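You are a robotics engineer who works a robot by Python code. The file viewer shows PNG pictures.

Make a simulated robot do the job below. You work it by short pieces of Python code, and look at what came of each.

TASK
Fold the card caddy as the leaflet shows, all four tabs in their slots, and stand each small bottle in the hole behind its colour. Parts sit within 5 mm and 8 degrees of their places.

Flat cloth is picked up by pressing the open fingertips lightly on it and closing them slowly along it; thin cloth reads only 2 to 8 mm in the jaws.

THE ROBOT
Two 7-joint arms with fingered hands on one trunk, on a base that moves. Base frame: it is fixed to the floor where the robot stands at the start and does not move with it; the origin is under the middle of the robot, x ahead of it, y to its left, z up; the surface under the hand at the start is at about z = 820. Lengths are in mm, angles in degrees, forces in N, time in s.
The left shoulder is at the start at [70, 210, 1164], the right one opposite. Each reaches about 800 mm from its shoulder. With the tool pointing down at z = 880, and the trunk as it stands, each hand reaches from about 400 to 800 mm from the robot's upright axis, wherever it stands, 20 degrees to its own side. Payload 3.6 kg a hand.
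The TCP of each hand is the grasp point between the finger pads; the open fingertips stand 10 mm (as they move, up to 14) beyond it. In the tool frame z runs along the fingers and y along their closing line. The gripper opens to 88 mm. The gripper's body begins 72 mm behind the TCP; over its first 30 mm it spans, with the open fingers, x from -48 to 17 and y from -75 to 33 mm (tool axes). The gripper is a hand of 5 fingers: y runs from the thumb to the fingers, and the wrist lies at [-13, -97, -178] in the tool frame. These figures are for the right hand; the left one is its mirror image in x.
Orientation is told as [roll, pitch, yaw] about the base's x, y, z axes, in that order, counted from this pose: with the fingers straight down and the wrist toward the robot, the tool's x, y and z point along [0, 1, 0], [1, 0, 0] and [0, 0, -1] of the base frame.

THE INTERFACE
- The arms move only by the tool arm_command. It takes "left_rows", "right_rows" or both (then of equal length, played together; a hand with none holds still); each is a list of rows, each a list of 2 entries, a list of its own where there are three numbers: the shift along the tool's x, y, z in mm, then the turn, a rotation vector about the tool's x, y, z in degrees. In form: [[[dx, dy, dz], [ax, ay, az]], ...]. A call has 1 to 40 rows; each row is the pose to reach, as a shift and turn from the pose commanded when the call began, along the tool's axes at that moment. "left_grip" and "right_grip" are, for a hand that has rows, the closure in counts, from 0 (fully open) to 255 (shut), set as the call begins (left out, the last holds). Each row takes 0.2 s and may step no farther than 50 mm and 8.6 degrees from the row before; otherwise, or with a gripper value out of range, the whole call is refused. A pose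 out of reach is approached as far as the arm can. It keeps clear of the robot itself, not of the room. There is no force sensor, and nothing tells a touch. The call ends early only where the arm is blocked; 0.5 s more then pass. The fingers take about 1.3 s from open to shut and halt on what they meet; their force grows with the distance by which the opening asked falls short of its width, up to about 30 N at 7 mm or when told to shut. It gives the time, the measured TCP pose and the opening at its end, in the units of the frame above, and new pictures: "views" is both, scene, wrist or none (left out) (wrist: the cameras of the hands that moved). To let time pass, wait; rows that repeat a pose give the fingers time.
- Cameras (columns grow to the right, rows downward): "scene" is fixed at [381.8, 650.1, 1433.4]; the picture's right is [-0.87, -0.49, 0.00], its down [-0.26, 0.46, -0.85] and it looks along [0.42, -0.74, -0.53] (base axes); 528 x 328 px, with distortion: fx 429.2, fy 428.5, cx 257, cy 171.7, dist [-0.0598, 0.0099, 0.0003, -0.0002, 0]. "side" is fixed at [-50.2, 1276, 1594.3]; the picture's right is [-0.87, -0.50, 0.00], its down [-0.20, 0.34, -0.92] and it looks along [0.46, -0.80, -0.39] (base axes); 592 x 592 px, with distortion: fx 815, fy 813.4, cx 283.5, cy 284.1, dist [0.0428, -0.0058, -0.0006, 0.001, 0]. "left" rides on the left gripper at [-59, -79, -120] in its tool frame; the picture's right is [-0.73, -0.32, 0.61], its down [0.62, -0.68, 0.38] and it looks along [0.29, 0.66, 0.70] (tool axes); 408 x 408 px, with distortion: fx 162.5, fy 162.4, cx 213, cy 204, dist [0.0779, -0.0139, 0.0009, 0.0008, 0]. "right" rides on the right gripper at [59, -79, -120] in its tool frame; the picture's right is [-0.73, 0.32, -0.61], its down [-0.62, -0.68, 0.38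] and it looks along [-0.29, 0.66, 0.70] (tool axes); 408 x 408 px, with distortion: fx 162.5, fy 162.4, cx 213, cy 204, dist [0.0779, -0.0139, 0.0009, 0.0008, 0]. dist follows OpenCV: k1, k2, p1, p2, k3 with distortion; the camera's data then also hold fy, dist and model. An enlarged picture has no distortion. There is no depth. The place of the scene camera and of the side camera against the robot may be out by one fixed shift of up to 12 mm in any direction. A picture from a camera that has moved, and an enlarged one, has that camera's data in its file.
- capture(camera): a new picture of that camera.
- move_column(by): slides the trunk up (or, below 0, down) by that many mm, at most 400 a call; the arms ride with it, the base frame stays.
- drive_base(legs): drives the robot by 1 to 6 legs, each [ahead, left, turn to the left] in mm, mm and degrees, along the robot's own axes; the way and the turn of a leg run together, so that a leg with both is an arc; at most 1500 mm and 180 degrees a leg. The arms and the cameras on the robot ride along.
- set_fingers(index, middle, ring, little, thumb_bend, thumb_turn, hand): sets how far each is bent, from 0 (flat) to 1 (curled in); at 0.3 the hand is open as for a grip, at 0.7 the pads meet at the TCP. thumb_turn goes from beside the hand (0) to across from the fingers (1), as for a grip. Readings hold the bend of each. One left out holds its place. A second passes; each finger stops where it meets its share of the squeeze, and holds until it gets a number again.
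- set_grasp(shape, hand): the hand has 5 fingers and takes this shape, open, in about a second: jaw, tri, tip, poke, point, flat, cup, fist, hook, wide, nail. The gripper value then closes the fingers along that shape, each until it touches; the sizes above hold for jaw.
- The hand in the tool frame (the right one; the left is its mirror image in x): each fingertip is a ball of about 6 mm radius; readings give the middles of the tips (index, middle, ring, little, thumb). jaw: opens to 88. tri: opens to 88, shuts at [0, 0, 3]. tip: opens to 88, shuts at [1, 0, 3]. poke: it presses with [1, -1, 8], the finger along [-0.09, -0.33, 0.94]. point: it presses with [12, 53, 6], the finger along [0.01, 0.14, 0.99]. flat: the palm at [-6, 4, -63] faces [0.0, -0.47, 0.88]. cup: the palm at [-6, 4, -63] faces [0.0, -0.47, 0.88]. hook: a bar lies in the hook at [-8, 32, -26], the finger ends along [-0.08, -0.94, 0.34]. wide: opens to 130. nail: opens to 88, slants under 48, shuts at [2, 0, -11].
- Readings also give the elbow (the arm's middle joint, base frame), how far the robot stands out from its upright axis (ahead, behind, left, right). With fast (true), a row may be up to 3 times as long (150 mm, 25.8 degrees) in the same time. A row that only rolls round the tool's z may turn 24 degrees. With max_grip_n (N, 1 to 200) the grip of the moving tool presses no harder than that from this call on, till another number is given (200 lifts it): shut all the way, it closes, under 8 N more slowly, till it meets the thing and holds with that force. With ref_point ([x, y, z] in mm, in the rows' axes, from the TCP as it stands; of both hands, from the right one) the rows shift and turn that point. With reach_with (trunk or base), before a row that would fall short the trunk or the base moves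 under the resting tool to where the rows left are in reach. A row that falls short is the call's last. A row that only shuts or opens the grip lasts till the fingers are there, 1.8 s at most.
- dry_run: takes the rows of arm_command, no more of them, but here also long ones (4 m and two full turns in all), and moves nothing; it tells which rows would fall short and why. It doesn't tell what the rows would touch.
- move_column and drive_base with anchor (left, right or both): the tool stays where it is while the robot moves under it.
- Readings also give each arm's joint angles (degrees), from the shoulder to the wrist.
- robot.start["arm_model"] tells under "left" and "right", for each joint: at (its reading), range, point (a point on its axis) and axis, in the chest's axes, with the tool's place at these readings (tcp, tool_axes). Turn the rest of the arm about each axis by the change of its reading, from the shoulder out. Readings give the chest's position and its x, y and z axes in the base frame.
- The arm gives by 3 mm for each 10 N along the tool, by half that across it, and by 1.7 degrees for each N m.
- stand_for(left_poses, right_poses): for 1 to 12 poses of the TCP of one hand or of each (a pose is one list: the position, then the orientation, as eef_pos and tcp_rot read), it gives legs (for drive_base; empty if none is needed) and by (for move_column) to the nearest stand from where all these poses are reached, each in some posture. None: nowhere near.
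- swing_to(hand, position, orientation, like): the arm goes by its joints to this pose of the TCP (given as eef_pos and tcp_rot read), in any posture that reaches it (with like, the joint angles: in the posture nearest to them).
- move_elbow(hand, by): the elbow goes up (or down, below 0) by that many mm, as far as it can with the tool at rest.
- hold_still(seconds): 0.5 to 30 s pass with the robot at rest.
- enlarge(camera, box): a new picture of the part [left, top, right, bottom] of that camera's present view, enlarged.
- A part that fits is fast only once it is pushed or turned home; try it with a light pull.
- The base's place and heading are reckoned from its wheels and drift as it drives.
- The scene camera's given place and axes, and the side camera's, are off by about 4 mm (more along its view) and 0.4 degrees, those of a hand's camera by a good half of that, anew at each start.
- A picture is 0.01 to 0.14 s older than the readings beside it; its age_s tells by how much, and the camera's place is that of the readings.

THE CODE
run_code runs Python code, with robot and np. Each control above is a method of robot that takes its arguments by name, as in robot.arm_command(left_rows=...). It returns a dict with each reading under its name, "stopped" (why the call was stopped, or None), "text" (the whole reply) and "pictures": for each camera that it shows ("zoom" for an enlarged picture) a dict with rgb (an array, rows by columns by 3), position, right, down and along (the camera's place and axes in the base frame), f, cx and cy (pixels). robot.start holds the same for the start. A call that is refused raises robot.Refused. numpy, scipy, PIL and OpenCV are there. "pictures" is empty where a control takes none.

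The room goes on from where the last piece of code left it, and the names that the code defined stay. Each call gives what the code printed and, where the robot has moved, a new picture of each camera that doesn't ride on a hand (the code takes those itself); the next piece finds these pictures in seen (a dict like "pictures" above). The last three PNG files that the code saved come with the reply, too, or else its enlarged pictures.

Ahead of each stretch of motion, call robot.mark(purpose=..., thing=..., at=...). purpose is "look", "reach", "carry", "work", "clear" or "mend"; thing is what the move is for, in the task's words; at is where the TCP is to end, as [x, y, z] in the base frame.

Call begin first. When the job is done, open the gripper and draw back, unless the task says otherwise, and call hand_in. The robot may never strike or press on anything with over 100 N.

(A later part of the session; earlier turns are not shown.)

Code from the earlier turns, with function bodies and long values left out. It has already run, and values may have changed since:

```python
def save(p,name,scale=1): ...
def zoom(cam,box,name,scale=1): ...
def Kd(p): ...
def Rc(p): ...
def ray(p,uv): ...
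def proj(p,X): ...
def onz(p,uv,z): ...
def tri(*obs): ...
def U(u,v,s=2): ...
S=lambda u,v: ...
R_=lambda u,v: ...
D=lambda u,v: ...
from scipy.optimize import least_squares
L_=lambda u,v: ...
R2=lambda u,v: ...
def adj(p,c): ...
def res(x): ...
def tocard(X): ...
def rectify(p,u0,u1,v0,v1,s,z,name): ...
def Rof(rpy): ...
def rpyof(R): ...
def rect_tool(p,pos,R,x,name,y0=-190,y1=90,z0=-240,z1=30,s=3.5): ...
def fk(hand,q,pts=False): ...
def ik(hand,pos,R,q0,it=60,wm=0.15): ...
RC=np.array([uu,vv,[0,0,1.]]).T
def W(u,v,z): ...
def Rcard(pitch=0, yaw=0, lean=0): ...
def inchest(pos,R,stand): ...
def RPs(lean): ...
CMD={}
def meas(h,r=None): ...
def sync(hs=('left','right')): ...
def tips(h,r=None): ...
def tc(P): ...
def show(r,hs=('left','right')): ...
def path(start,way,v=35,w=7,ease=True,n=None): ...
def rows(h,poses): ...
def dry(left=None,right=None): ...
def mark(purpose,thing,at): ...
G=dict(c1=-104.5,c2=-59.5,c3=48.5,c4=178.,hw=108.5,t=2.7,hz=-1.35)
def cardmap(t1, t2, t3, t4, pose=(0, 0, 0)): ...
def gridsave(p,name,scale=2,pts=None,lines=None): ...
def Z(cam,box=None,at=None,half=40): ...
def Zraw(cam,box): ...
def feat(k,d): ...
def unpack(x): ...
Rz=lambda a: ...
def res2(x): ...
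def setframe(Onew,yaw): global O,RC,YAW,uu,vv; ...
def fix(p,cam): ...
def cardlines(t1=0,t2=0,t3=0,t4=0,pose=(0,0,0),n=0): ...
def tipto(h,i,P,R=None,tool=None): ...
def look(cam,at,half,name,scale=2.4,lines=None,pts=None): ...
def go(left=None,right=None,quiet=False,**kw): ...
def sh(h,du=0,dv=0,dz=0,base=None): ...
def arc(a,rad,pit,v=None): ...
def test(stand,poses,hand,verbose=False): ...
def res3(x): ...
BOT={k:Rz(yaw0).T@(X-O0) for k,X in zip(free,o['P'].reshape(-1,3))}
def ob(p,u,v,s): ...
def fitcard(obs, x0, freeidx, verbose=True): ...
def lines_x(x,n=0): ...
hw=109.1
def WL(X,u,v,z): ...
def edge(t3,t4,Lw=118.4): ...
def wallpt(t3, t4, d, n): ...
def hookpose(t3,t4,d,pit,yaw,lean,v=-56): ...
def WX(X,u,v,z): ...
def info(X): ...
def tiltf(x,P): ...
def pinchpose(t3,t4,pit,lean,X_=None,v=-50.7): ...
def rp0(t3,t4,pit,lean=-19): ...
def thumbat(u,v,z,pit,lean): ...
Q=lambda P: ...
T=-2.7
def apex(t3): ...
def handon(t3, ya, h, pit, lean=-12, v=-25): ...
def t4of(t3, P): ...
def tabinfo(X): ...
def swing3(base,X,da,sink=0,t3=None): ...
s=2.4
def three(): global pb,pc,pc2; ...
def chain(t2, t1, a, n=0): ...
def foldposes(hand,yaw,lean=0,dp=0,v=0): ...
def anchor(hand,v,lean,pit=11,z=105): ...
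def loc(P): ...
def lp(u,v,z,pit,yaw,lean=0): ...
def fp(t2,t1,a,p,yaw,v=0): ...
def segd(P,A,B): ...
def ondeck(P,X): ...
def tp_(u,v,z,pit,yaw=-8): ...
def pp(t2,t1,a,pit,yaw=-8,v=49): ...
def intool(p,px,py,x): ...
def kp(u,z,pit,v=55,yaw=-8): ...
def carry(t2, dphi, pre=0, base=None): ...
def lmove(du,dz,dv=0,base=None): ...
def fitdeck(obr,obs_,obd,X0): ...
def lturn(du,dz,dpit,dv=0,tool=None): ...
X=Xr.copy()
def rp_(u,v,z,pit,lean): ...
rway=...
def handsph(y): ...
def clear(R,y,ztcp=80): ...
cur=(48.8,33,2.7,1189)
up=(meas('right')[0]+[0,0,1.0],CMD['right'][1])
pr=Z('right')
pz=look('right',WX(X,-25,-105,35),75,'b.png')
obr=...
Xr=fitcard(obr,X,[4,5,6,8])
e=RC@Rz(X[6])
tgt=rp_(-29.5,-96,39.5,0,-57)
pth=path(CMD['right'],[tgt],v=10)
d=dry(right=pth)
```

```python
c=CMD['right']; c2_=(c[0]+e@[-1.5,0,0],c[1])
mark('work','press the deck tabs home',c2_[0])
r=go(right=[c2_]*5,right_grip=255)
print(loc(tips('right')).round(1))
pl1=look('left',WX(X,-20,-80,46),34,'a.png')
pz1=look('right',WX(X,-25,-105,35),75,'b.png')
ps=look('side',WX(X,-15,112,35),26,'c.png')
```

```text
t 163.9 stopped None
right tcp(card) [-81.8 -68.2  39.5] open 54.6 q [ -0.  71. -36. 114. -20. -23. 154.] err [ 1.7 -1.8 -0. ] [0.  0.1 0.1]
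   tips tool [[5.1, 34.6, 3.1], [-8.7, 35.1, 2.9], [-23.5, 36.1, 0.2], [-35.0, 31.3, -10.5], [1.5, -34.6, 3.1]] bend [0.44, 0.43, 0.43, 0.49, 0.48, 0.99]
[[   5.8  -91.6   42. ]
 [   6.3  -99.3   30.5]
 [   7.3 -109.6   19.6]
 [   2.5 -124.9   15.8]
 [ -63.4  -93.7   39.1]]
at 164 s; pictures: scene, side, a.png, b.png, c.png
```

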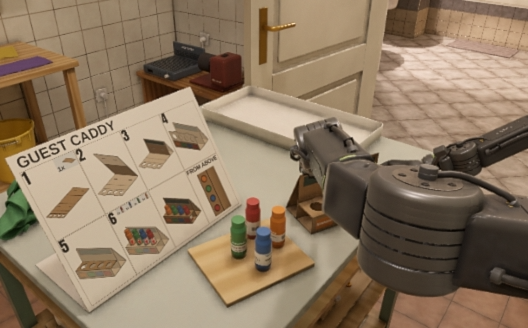

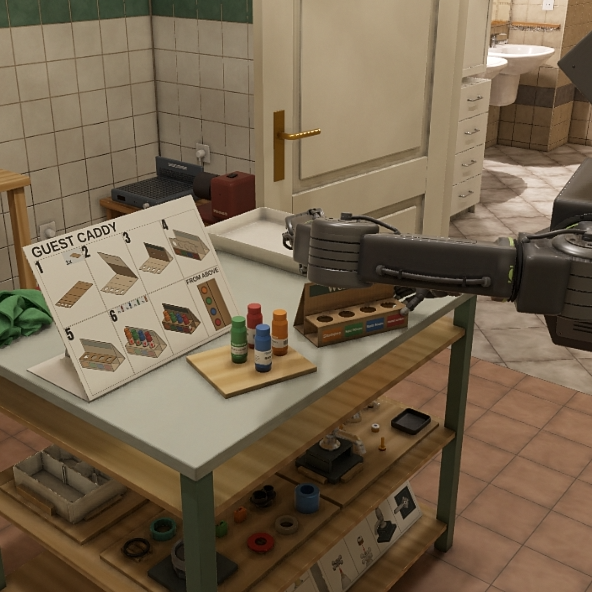

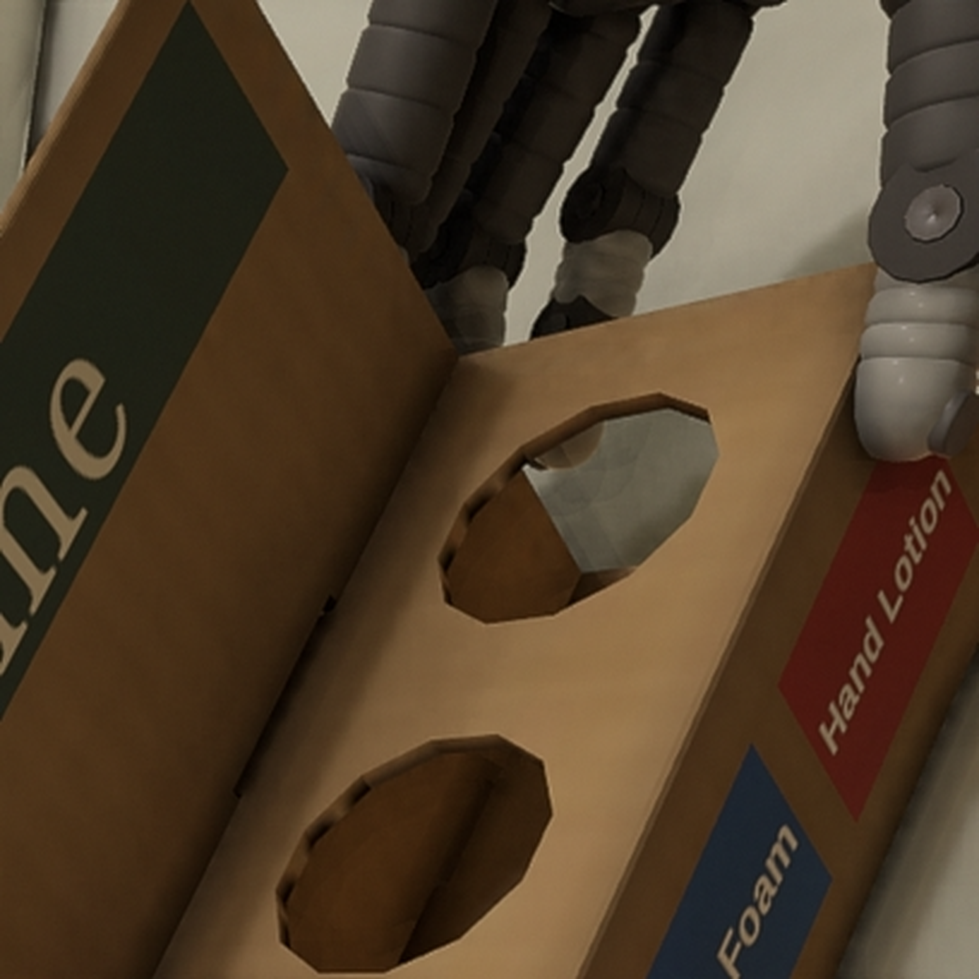

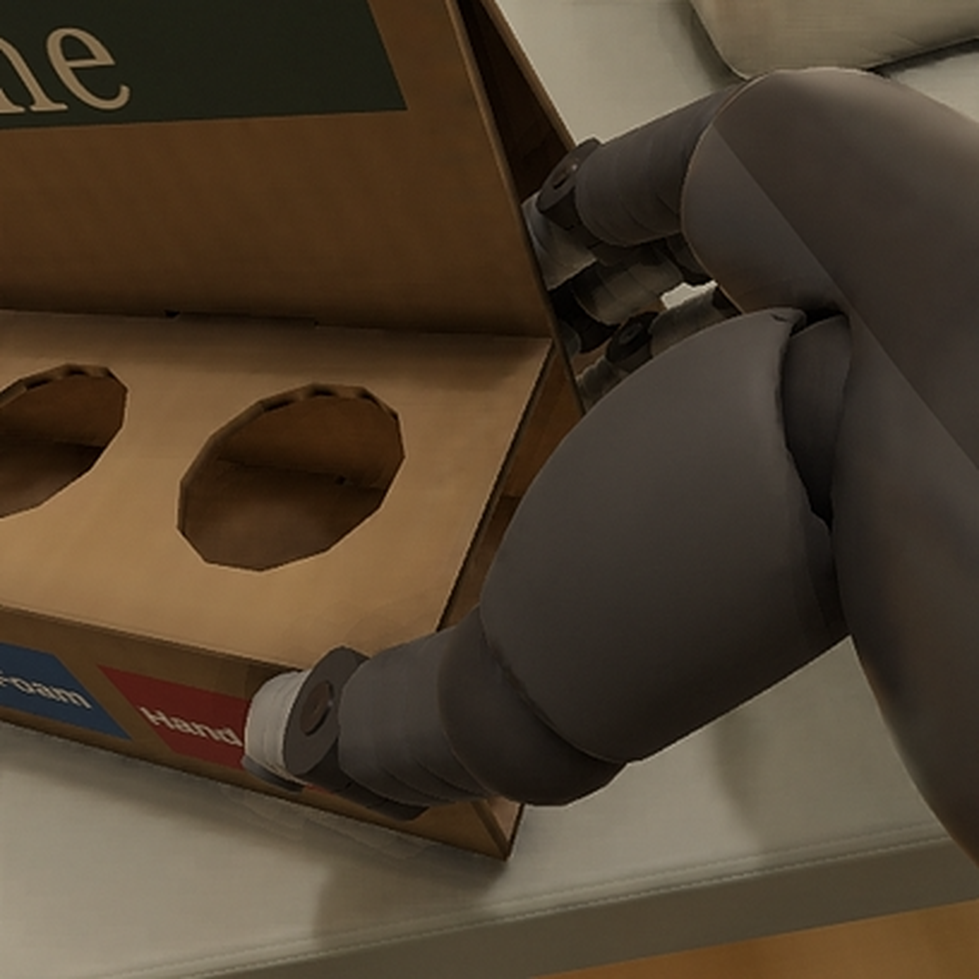

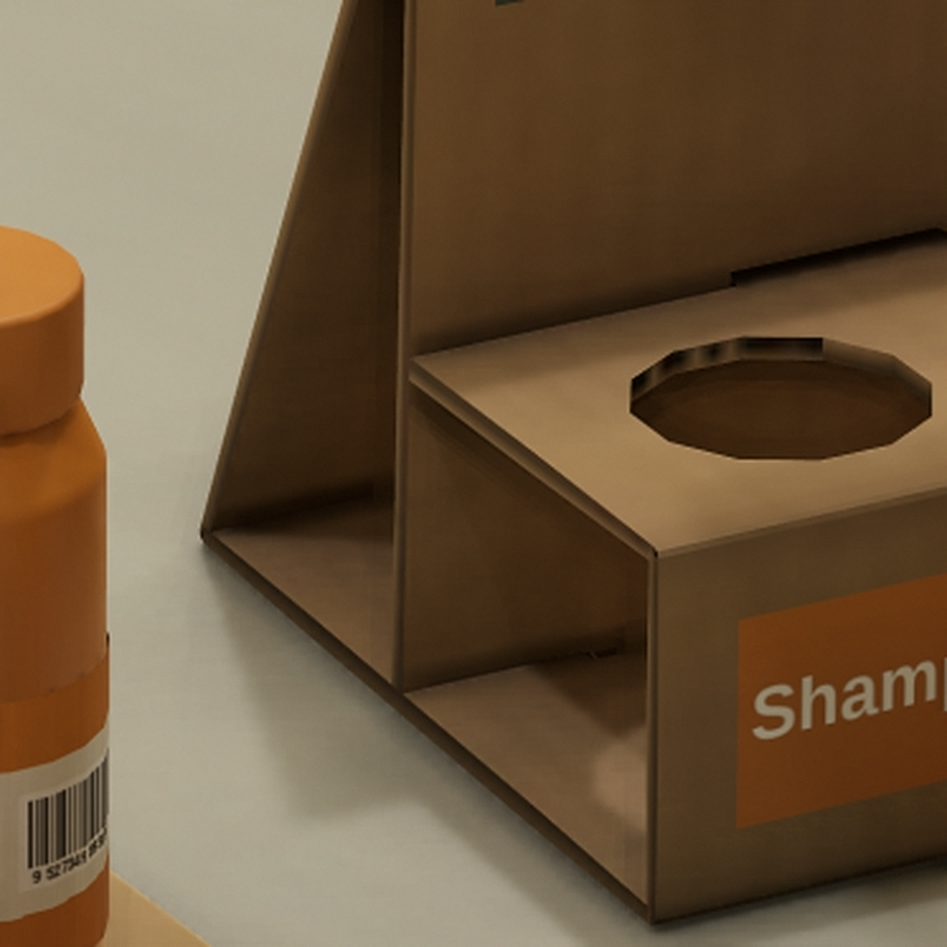

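```python
c=CMD['right']
mark('clear','caddy',c[0])
r=go(right=[c],right_grip=38)
pl1=look('left',WX(X,-20,-80,46),34,'a.png')
pz1=look('right',WX(X,-10,-70,42),40,'b.png')
ps=look('side',WX(X,-15,112,35),26,'c.png')
```

```text
t 165.1 stopped None
right tcp(card) [-82.  -68.7  39.4] open 75.8 q [ -0.  71. -36. 114. -20. -23. 154.] err [ 1.5 -2.4 -0.1] [0.  0.3 0. ]
   tips tool [[4.5, 43.0, 3.6], [-9.1, 44.6, 3.7], [-23.4, 44.6, 0.3], [-34.8, 40.5, -11.6], [0.0, -44.0, 3.8]] bend [0.36, 0.36, 0.35, 0.4, 0.35, 0.98]
at 165 s; pictures: scene, side, a.png, b.png, c.png
```

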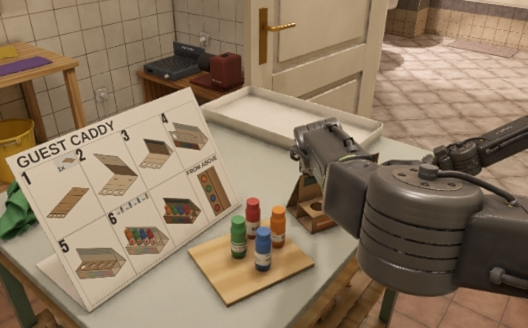

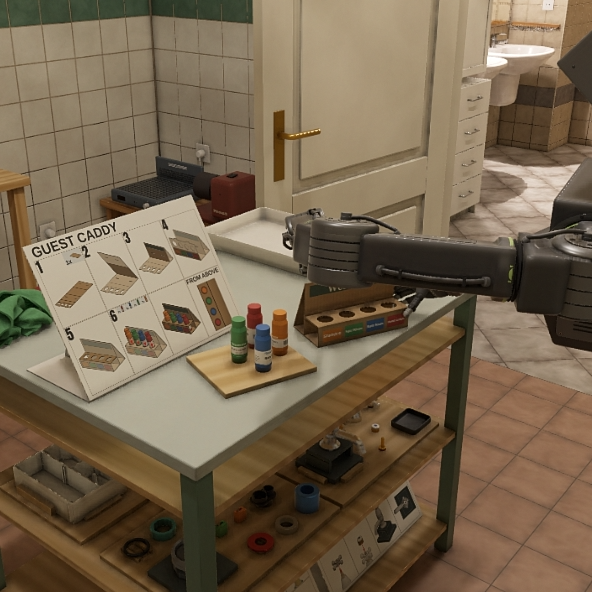

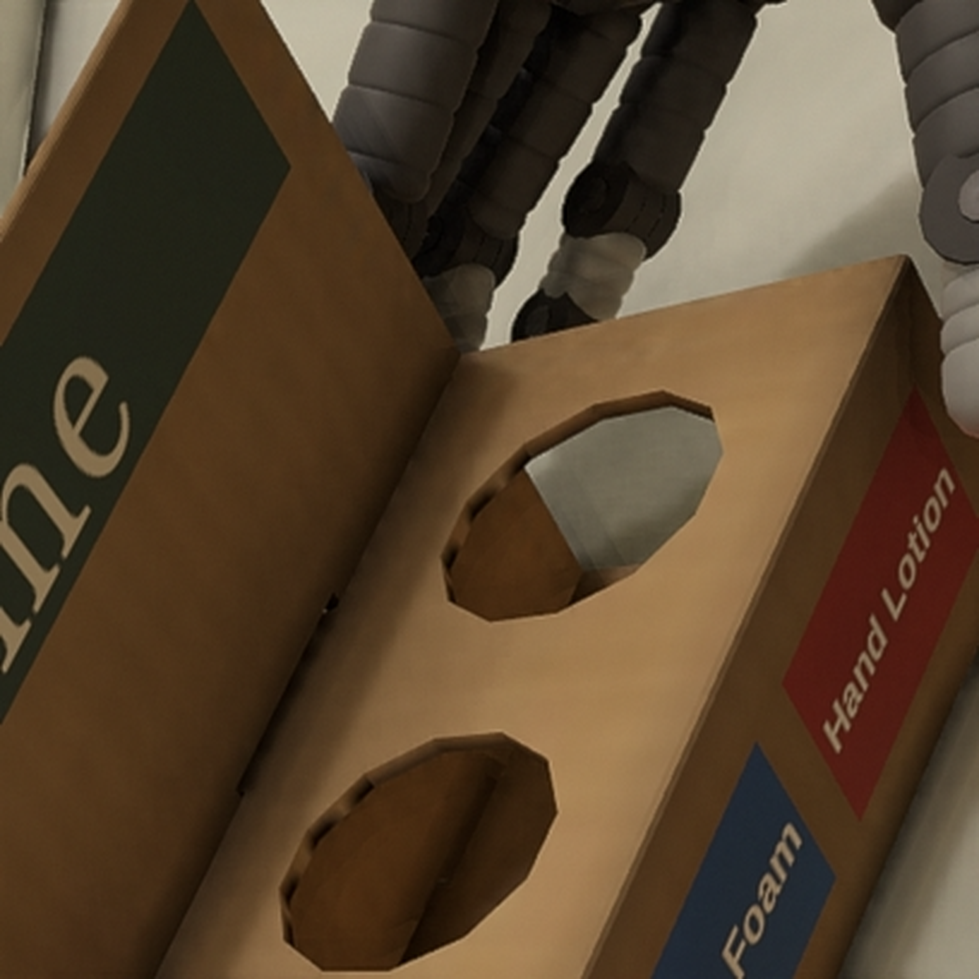

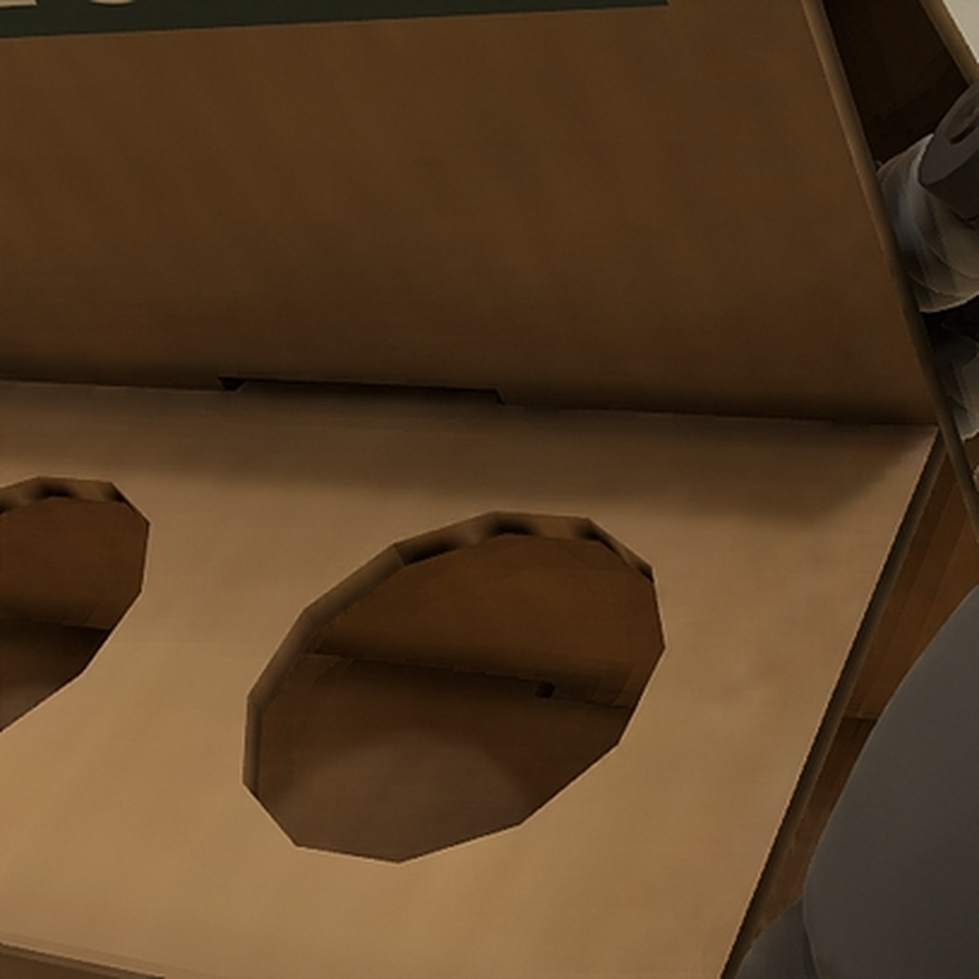

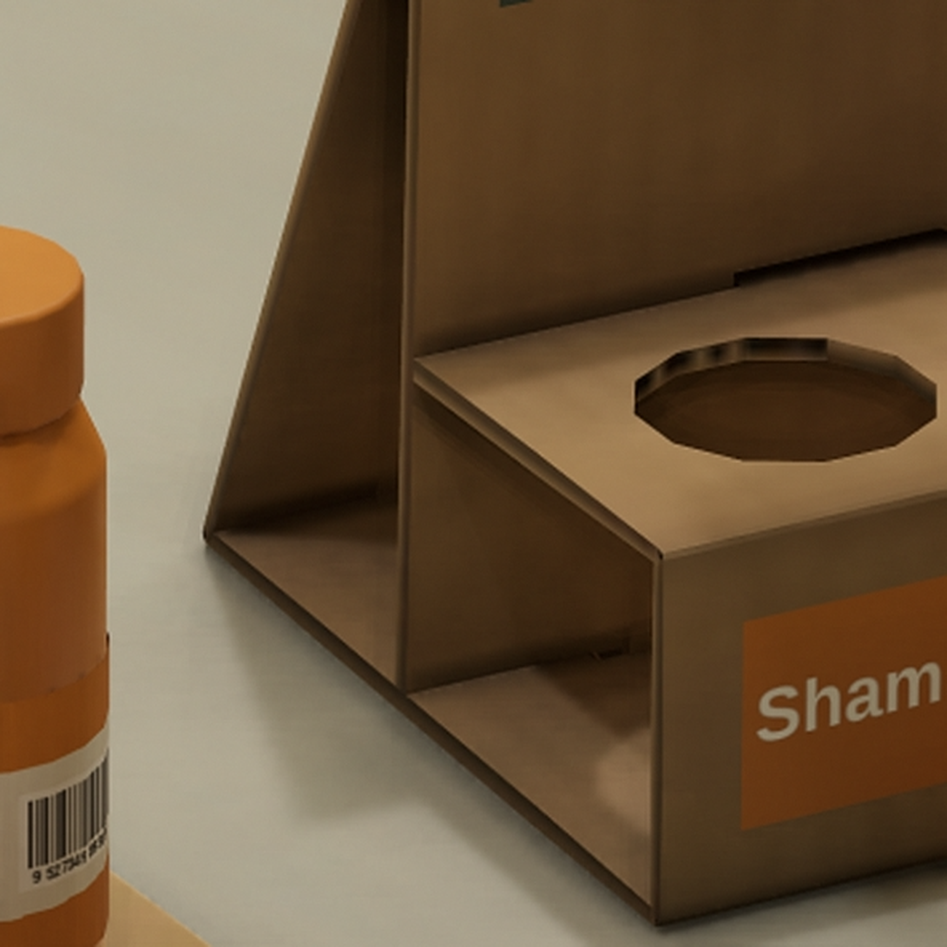

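```python
import inspect
pL=Z('left'); save(pL,'a.png',2.4)
pS=Z('scene'); save(pS,'b.png',2)
pD=look('side',W(-10,130,50),130,'c.png')
print(pD['rgb'].shape)
```

```text
(592, 592, 3)
at 165 s; pictures: a.png, b.png, c.png
```

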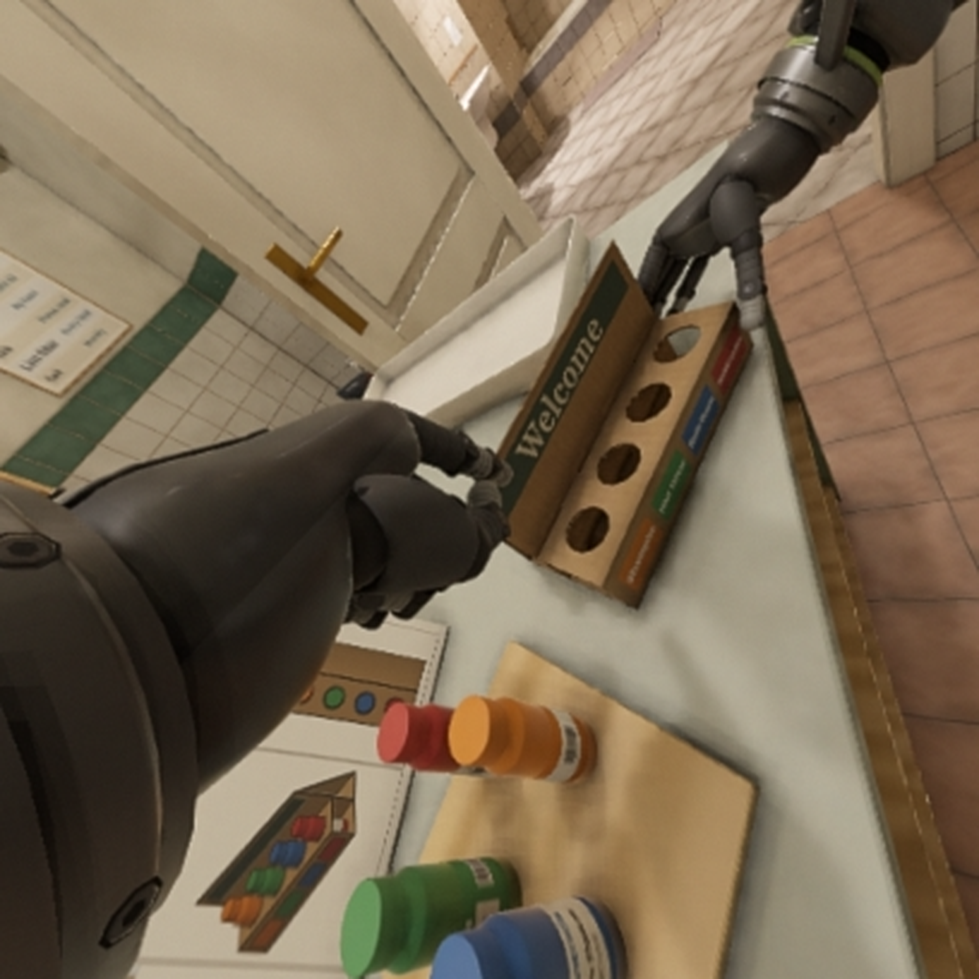

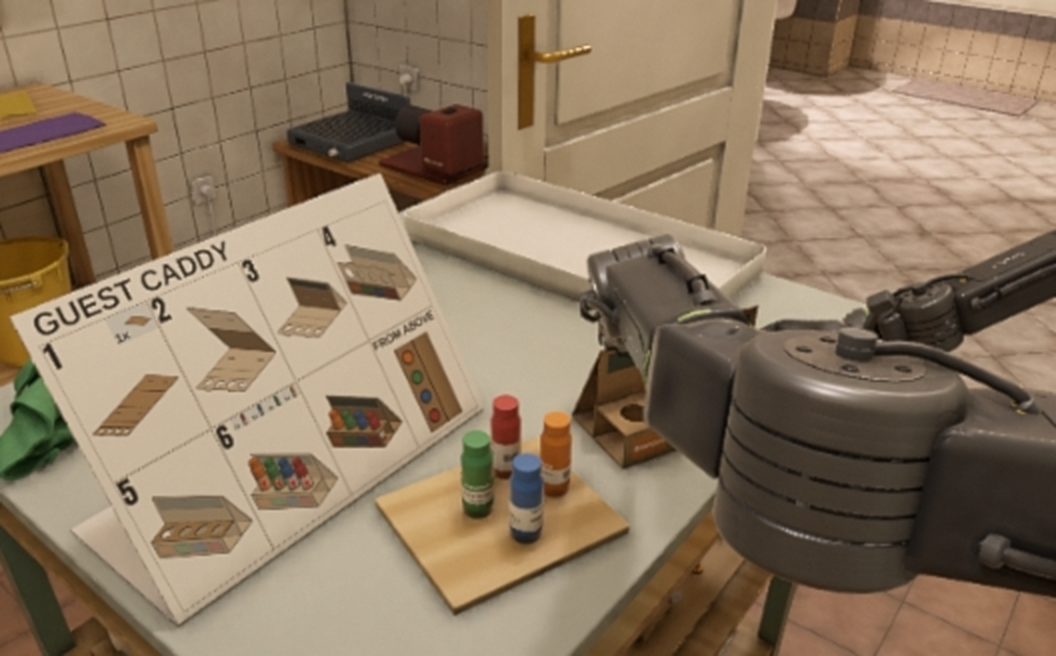

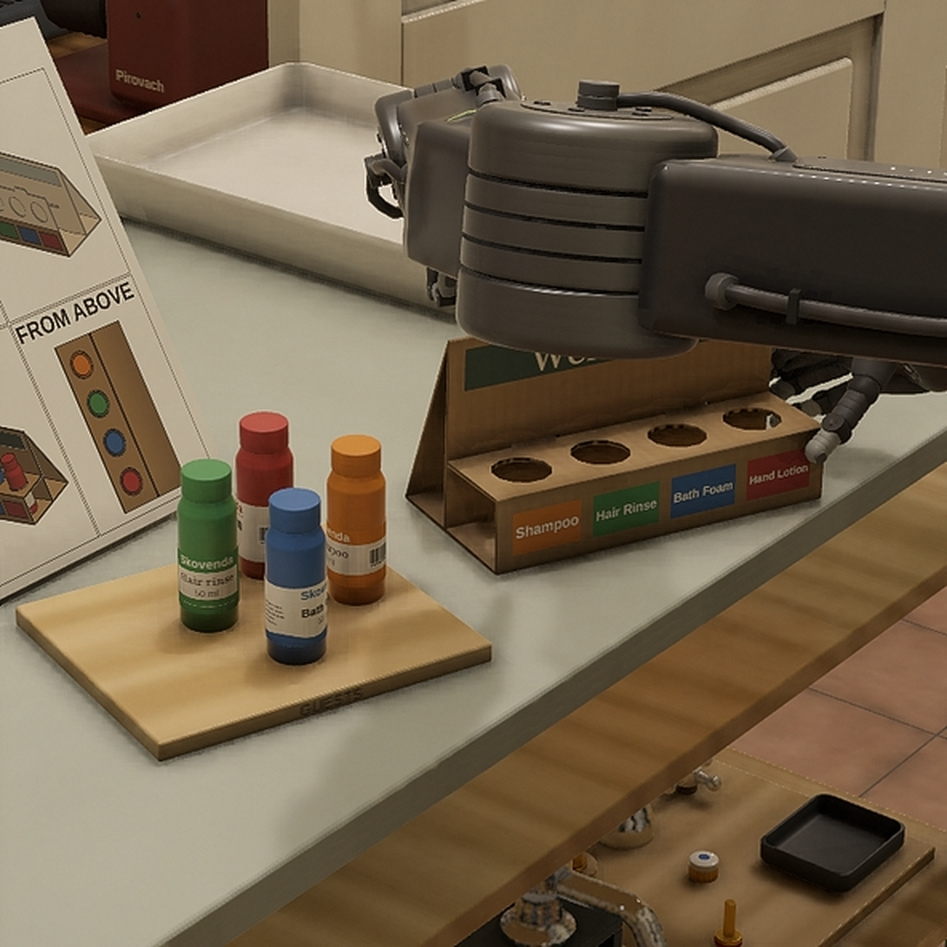

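```python
p=Z('scene',box=[100,165,250,270]); save(p,'a.png',2)
pH=Z('left',box=[205,95,325,260]); save(pH,'b.png',2.4); print(pH['rgb'].shape)
pB=Z('left',box=[130,270,268,408]); save(pB,'c.png',2.4); print(pB['rgb'].shape)
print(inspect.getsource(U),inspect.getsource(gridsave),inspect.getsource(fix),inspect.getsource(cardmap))
```

```text
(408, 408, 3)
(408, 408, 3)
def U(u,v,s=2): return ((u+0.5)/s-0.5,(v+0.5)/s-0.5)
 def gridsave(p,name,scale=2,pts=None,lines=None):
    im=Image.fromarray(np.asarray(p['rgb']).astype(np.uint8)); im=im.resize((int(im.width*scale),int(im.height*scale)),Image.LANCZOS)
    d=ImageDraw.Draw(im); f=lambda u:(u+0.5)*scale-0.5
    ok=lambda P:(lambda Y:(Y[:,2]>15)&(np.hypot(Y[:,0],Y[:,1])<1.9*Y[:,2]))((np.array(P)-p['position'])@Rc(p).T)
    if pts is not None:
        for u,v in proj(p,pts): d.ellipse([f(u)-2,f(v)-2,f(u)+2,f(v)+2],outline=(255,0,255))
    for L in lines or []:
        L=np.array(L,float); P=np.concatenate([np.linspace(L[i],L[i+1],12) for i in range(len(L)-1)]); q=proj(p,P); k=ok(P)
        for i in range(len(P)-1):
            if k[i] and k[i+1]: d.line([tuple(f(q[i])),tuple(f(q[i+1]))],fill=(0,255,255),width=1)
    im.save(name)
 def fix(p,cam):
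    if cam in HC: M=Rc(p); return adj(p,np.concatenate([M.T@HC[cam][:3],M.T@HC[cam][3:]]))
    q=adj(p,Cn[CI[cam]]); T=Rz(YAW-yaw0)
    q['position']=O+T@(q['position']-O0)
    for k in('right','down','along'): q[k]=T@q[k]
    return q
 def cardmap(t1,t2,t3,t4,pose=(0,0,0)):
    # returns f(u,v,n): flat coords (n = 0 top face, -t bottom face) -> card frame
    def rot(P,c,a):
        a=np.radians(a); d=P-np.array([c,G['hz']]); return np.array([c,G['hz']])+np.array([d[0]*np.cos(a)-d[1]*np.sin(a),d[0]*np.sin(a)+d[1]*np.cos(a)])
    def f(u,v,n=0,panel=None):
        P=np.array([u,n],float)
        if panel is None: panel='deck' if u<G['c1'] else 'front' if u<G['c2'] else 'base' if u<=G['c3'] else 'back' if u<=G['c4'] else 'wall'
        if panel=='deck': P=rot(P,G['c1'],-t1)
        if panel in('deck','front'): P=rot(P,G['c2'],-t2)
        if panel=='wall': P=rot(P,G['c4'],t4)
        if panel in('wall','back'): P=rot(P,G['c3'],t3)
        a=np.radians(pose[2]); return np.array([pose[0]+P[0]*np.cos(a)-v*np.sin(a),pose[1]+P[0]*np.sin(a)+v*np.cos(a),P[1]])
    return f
at 165 s; pictures: a.png, b.png, c.png
```

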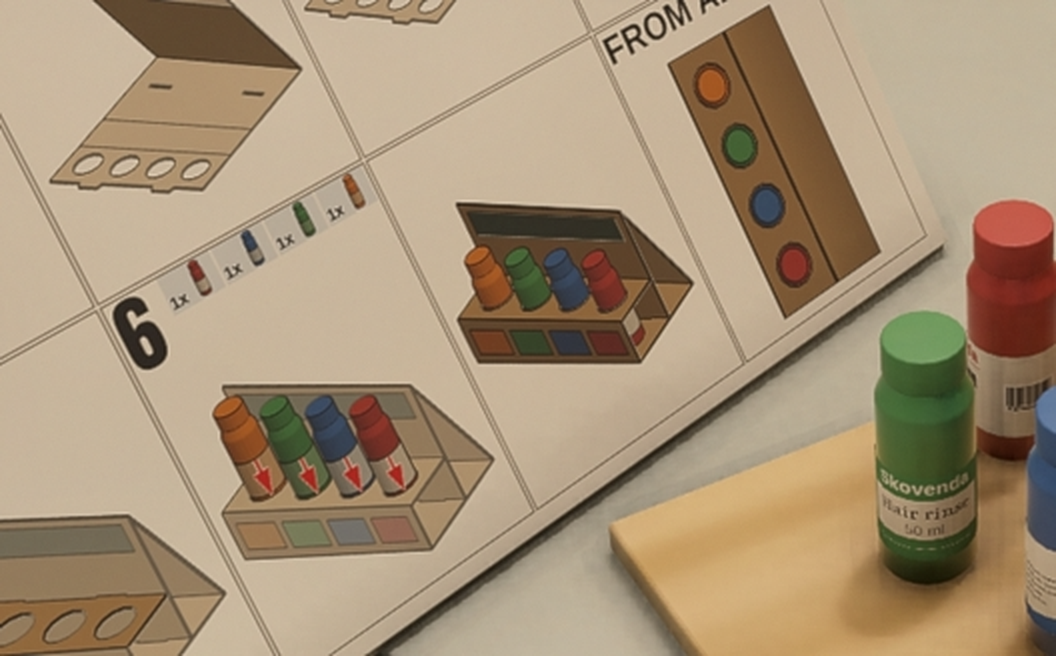

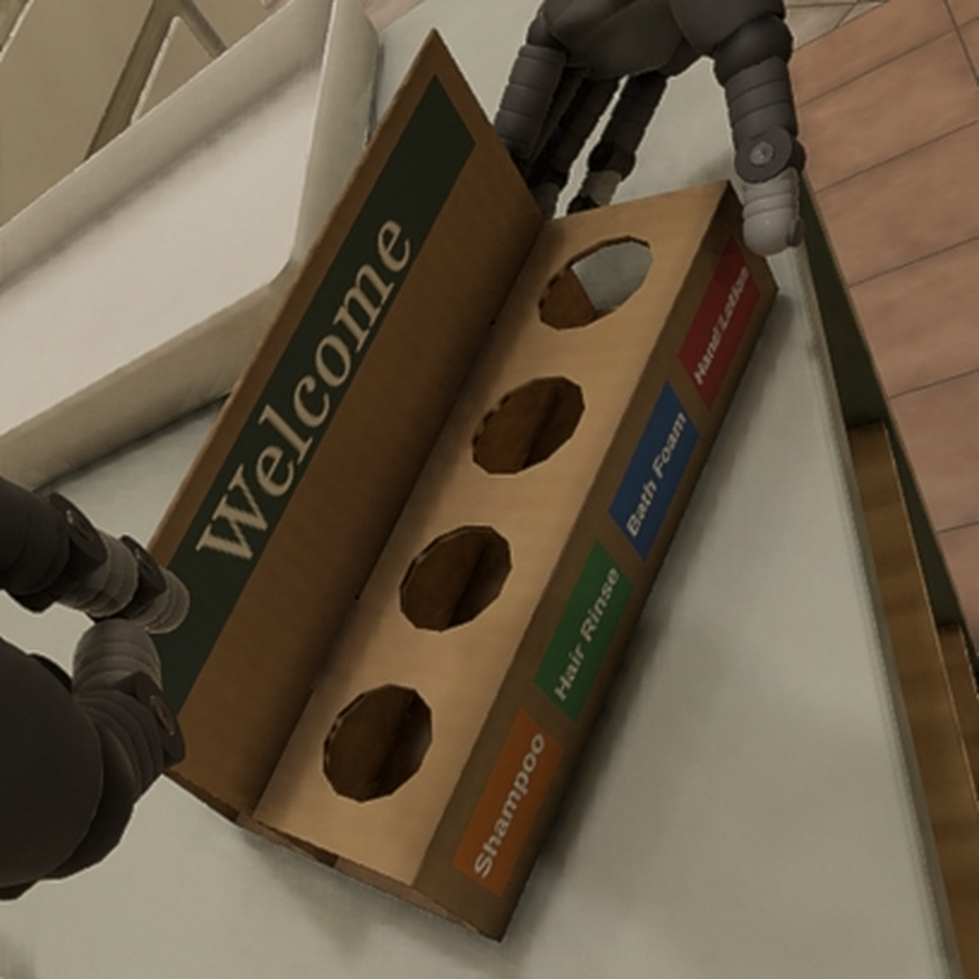

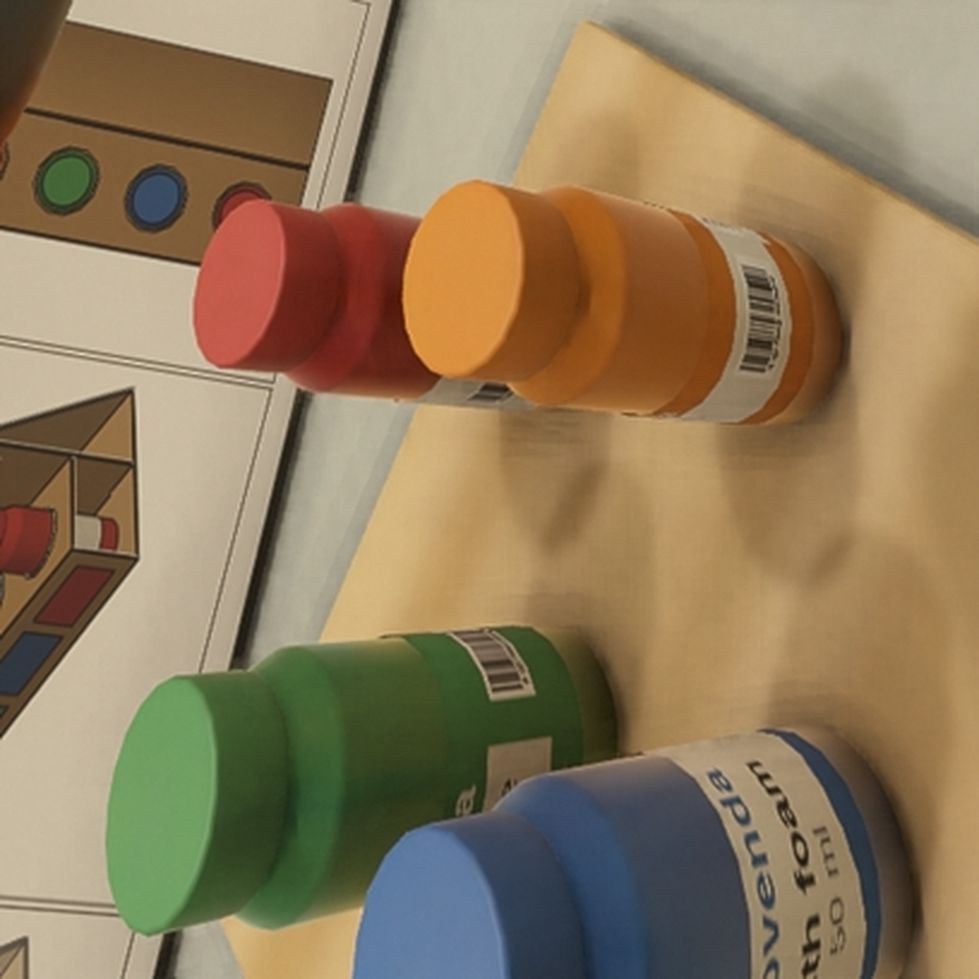

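```python
s=2.4
print(hw,T if 'T' in globals() else None,G)
obs=[(*ob(pH,414,886,s),(-104.95,hw,T)),(*ob(pH,500,941,s),(-59.1,hw,T)),(*ob(pH,729,181,s),(-104.95,-hw,T)),(*ob(pH,777,290,s),(-59.1,-hw,T)),(*ob(pH,549,220,s),(-162.9,-hw,T)),(*ob(pH,252,817,s),(-162.9,hw,T)),(*ob(pH,435,29,s),(179.7,-hw,T))]
X0=X.copy(); X0[0]=91;X0[1]=90
Xa=fitcard(obs,X0,[4,5,6]); Xb=fitcard(obs,X0,[4,5,6,8]); Xc=fitcard(obs,X0,[0,1,4,5,6,8])
for n,px in dict(o=(377,742),g=(455,578),b=(528,425),r=(595,283)).items():
    print(n,loc(onz(pH,U(*px,s),W(0,0,45)[2])).round(1))
for n,px in dict(red=(240,283),orange=(464,279),green=(162,805)).items():
    print(n,tc(onz(pB,U(*px,s),W(0,0,98.4)[2])).round(1),BOT[n])
def circ(c,r,n=24): return [np.array(c)+r*np.array([np.cos(a),np.sin(a),0]) for a in np.linspace(0,2*np.pi,n+1)]
gridsave(pB,'c.png',2.4,lines=[circ(W(*BOT[k]),12) for k in('red','orange','green','blue')]+[circ(W(*BOT[k][:2],8),14.5) for k in('red','orange','green','blue')])
gridsave(pH,'b.png',2.4,lines=[circ(WX(Xa,-30.3,v,45),17.5) for v in(77.8,25.8,-25.8,-77.8)])
```

```text
109.1 -2.7 {'c1': -104.8, 'c2': -59.0, 'c3': 48.5, 'c4': 179.5, 'hw': 109.0, 't': 2.7, 'hz': -1.35}
t1,t2,t3,t4,u,v,yaw,tilt,dz [ 91.   90.  112.2 158.4 -18.5  10.9 -22.2   0.    0.    0. ] res mm [1.4 1.1 0.8 1.4 1.1 0.2 0.7]
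t1,t2,t3,t4,u,v,yaw,tilt,dz [ 91.   90.  112.2 158.4 -18.5  10.9 -22.2   0.   -0.    0. ] res mm [1.4 1.1 0.8 1.4 1.1 0.2 0.7]
t1,t2,t3,t4,u,v,yaw,tilt,dz [ 92.9  87.6 112.2 158.4 -17.6  10.6 -22.2   0.   -0.1   0. ] res mm [0.6 0.2 0.6 1.2 0.4 0.5 0.2]
o [[-29.1  77.6  45. ]]
g [[-29.7  25.8  45. ]]
b [[-30.4 -26.1  45. ]]
r [[-30.8 -77.8  45. ]]
red [ 56.9 229.4  98.4] [ 57.2 231.   98.4]
orange [ -1.2 218.8  98.4] [ -0.2 220.2  98.4]
green [ 38.6 294.1  98.4] [ 39.  295.1  98.5]
at 165 s; pictures: c.png, b.png
```

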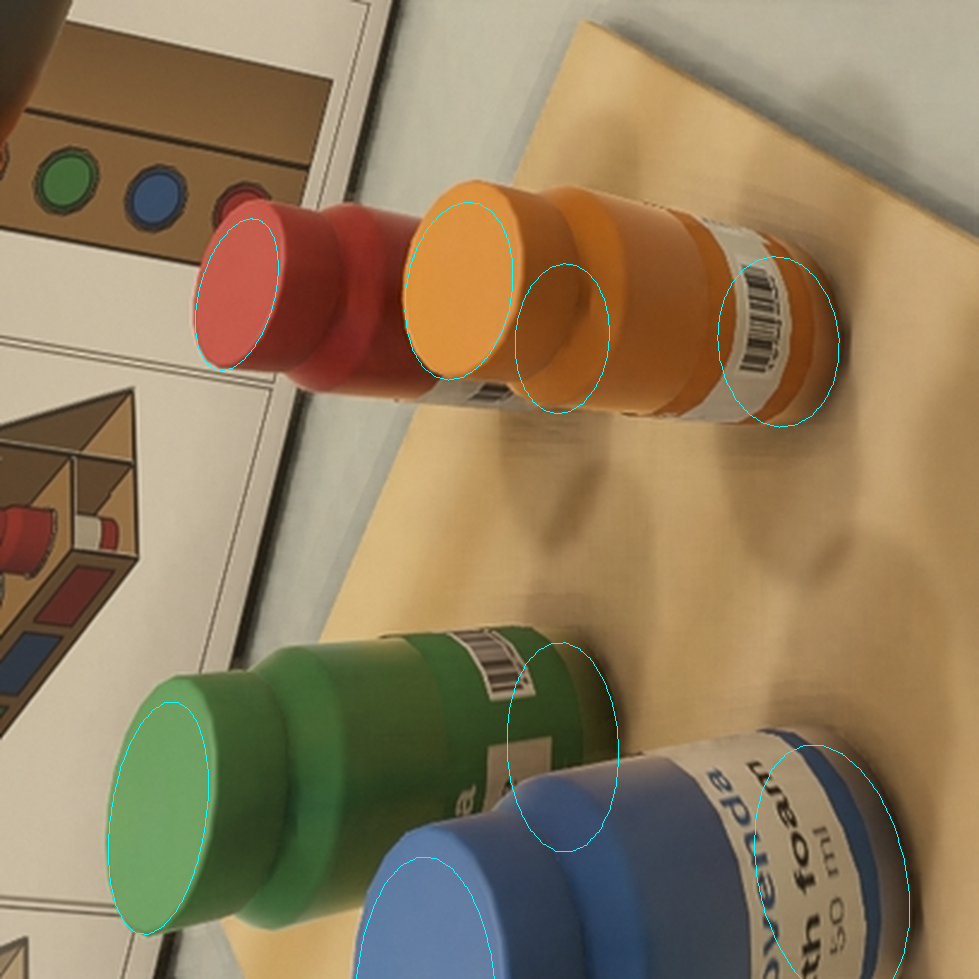

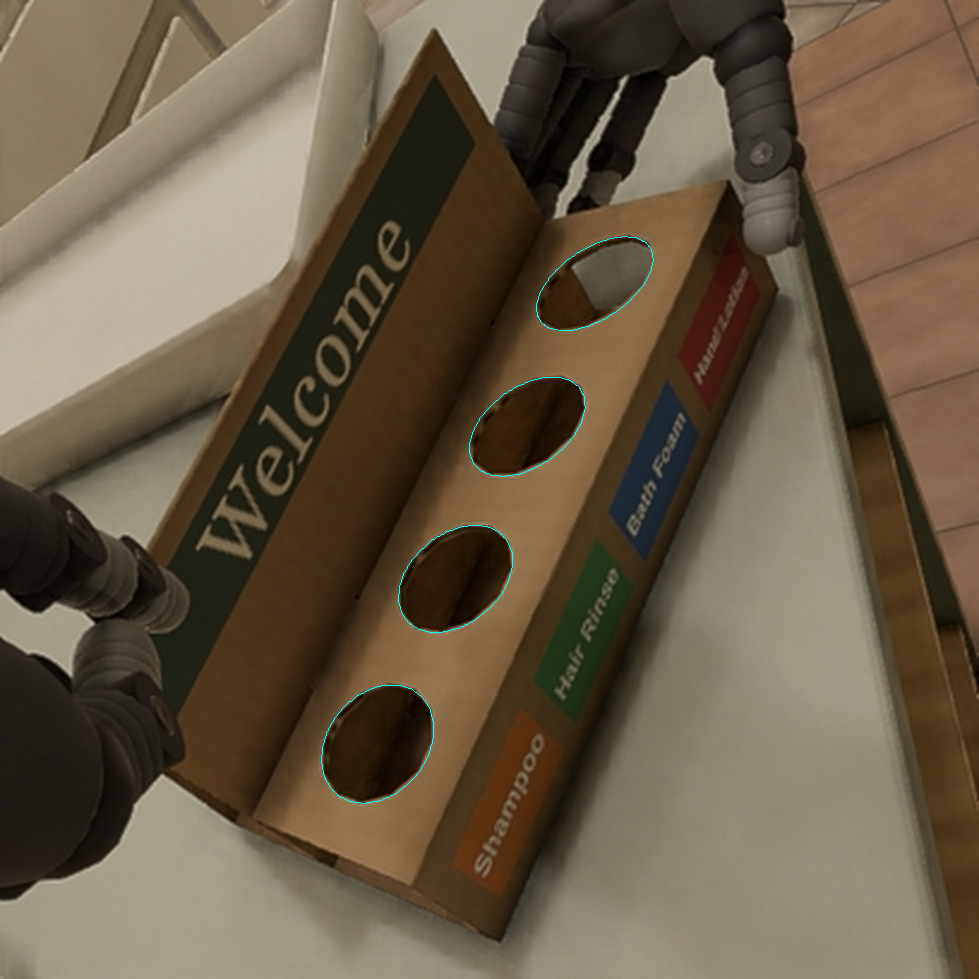

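```python
X=Xa.copy(); e=RC@Rz(X[6])
def oncirc(p,pts,z,c0=None):
    P=np.array([tc(onz(p,U(*q,s),W(0,0,z)[2]))[:2] for q in pts])
    if c0 is None:
        f=least_squares(lambda x:np.linalg.norm(P-x[:2],axis=1)-x[2],[*P.mean(0),13]); return f.x.round(1),np.abs(f.fun).max().round(1)
    return np.linalg.norm(P-c0,axis=1).round(1)
print(oncirc(pB,[(404,290),(415,235),(445,193),(478,181),(505,195),(522,245),(519,295),(497,350),(460,378),(428,369),(410,335)],98.4))
print(oncirc(pB,[(194,305),(205,250),(232,212),(262,199),(283,225),(284,270),(265,330),(228,370),(203,352)],98.4))
print(oncirc(pB,[(107,835),(118,755),(148,697),(185,676),(210,715),(213,790),(192,880),(152,933),(120,910)],98.4))
def raydist(p,q,c):
    o,v=ray(p,U(*q,s)); o2=tc(o); v2=tc(o+v)-o2; n=np.array([-v2[1],v2[0]]); n/=np.linalg.norm(n); return round(float((o2[:2]-c)@n),1)
c=np.array([-1.2,218.8])
print([raydist(pB,q,c) for q in[(580,188),(670,209),(770,238),(560,404),(650,416),(750,424)]])
for z in(86,84,82,80): print(z,oncirc(pB,[(583,290),(578,240),(565,335),(535,372)],z,c))
for z in(80,78,76,74): print(z,oncirc(pB,[(625,290),(615,220),(590,380)],z,c))
for z in(8,10,12): print(z,oncirc(pB,[(843,335),(830,275),(820,400)],z,c))
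c=np.array([38.6,294.1])
print([raydist(pB,q,c) for q in[(320,646),(420,636),(530,626),(300,926),(380,905)]])
pD2=Z('side',at=W(20,260,55),half=45); save(pD2,'a.png',1.6)
```

```text
(array([ -0.4, 218.4,  13.3]), np.float64(0.2))
(array([ 57.6, 229.1,  13.4]), np.float64(0.5))
(array([ 39.6, 293.6,  13.1]), np.float64(0.4))
[-16.3, -16.6, -16.0, 15.0, 15.6, 15.6]
86 [14.  14.  12.5 12.3]
84 [12.3 12.7 11.  11.6]
82 [10.6 11.4  9.5 11.2]
80 [ 8.8 10.3  8.1 11. ]
80 [17.6 18.1 16.3]
78 [16.  16.9 15.1]
76 [14.4 15.8 14. ]
74 [12.7 14.9 13.1]
8 [14.2 15.5 13.8]
10 [15.4 16.3 14.6]
12 [16.5 17.2 15.4]
[-16.2, -16.4, -16.5, 15.6, 15.6]
at 165 s; pictures: a.png
```

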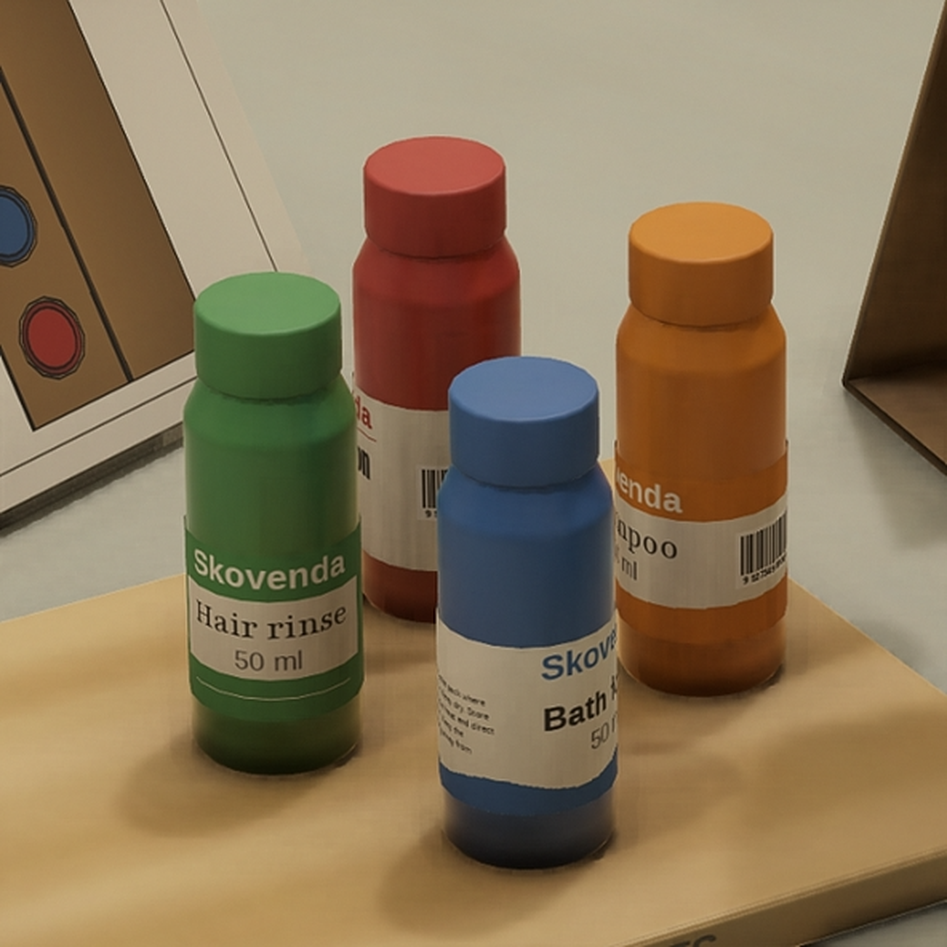

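```python
CAP=dict(orange=np.array([-0.4,218.4,98.4]),red=np.array([57.6,229.1,98.4]),green=np.array([39.6,293.6,98.4]),blue=np.array([-19.9,289.0,98.4]))
HV=dict(orange=77.8,green=25.8,blue=-25.8,red=-77.8)
cur=(48.8,33,2.7,1189)
for yw,ln in[(-65,-32),(-65,-26),(-75,-28),(-55,-26),(-45,-24),(-55,-32)]:
    R=Rcard(0,X[6]+yw,ln)
    ps=[(W(*CAP[k][:2],z),R) for k in HV for z in(94,170)]+[(WX(X,-30.3,HV[k],z),R) for k in HV for z in(85,160)]
    print(yw,ln,test(cur,ps,'left'),clear(R,24,85),clear(R,19.5,85))
print(loc(meas('right')[0]))
wr=[rp_(-30,-125,56,0,-57),rp_(-38,-160,80,0,-54),rp_(-50,-200,110,0,-48)]
print(test(cur,wr,'right',True))
```

```text
-65 -32 [39. 31. 27. 22. 31. 26. 26. 24. 28. 29. 23. 25. 18. 19. 12. 13.] [ 5. -0. 11.] [ 7.  3. 14.]
-65 -26 [32. 25. 20. 16. 26. 22. -3. 17. 25. 27. 21. 23. 16. 17. 10. 11.] [ 4. -0. 11.] [ 6.  3. 14.]
-75 -28 [ 26.  21.  -3.  -7. -40. -45. -16.  -7. -36. -41. -39. -44. -40. -45. -38. -43.] [ 8. -0.  7.] [ 9.  3. 10.]
-55 -26 [39. 30. 29. 23. 32. 27. 25. 25. 26. 27. 21. 23. 16. 17.  9. 10.] [ 2.  2. 14.] [ 4.  5. 17.]
-45 -24 [40. 32. 33. 27. 34. 28. 27. 28. 25. 27. 20. 21. 14. 15.  7.  8.] [-2.  7. 18.] [ 0.  8. 20.]
-55 -32 [43. 35. 35. 29. 37. 30. 30. 30. 28. 29. 23. 24. 17. 18. 10. 11.] [ 2.  2. 14.] [ 4.  4. 17.]
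[[-28.8 -97.7  39.4]]
[-22.  63.  -6. 117.   8. -19. 119.] 0.0 27
[-37.  61.  13. 123.  28. -22.  98.] 0.0 21
[-38.  45.  31. 129.  52. -42.  63.] 0.0 15
[27. 21. 15.]
at 165 s; pictures: none, as the robot has not moved
```

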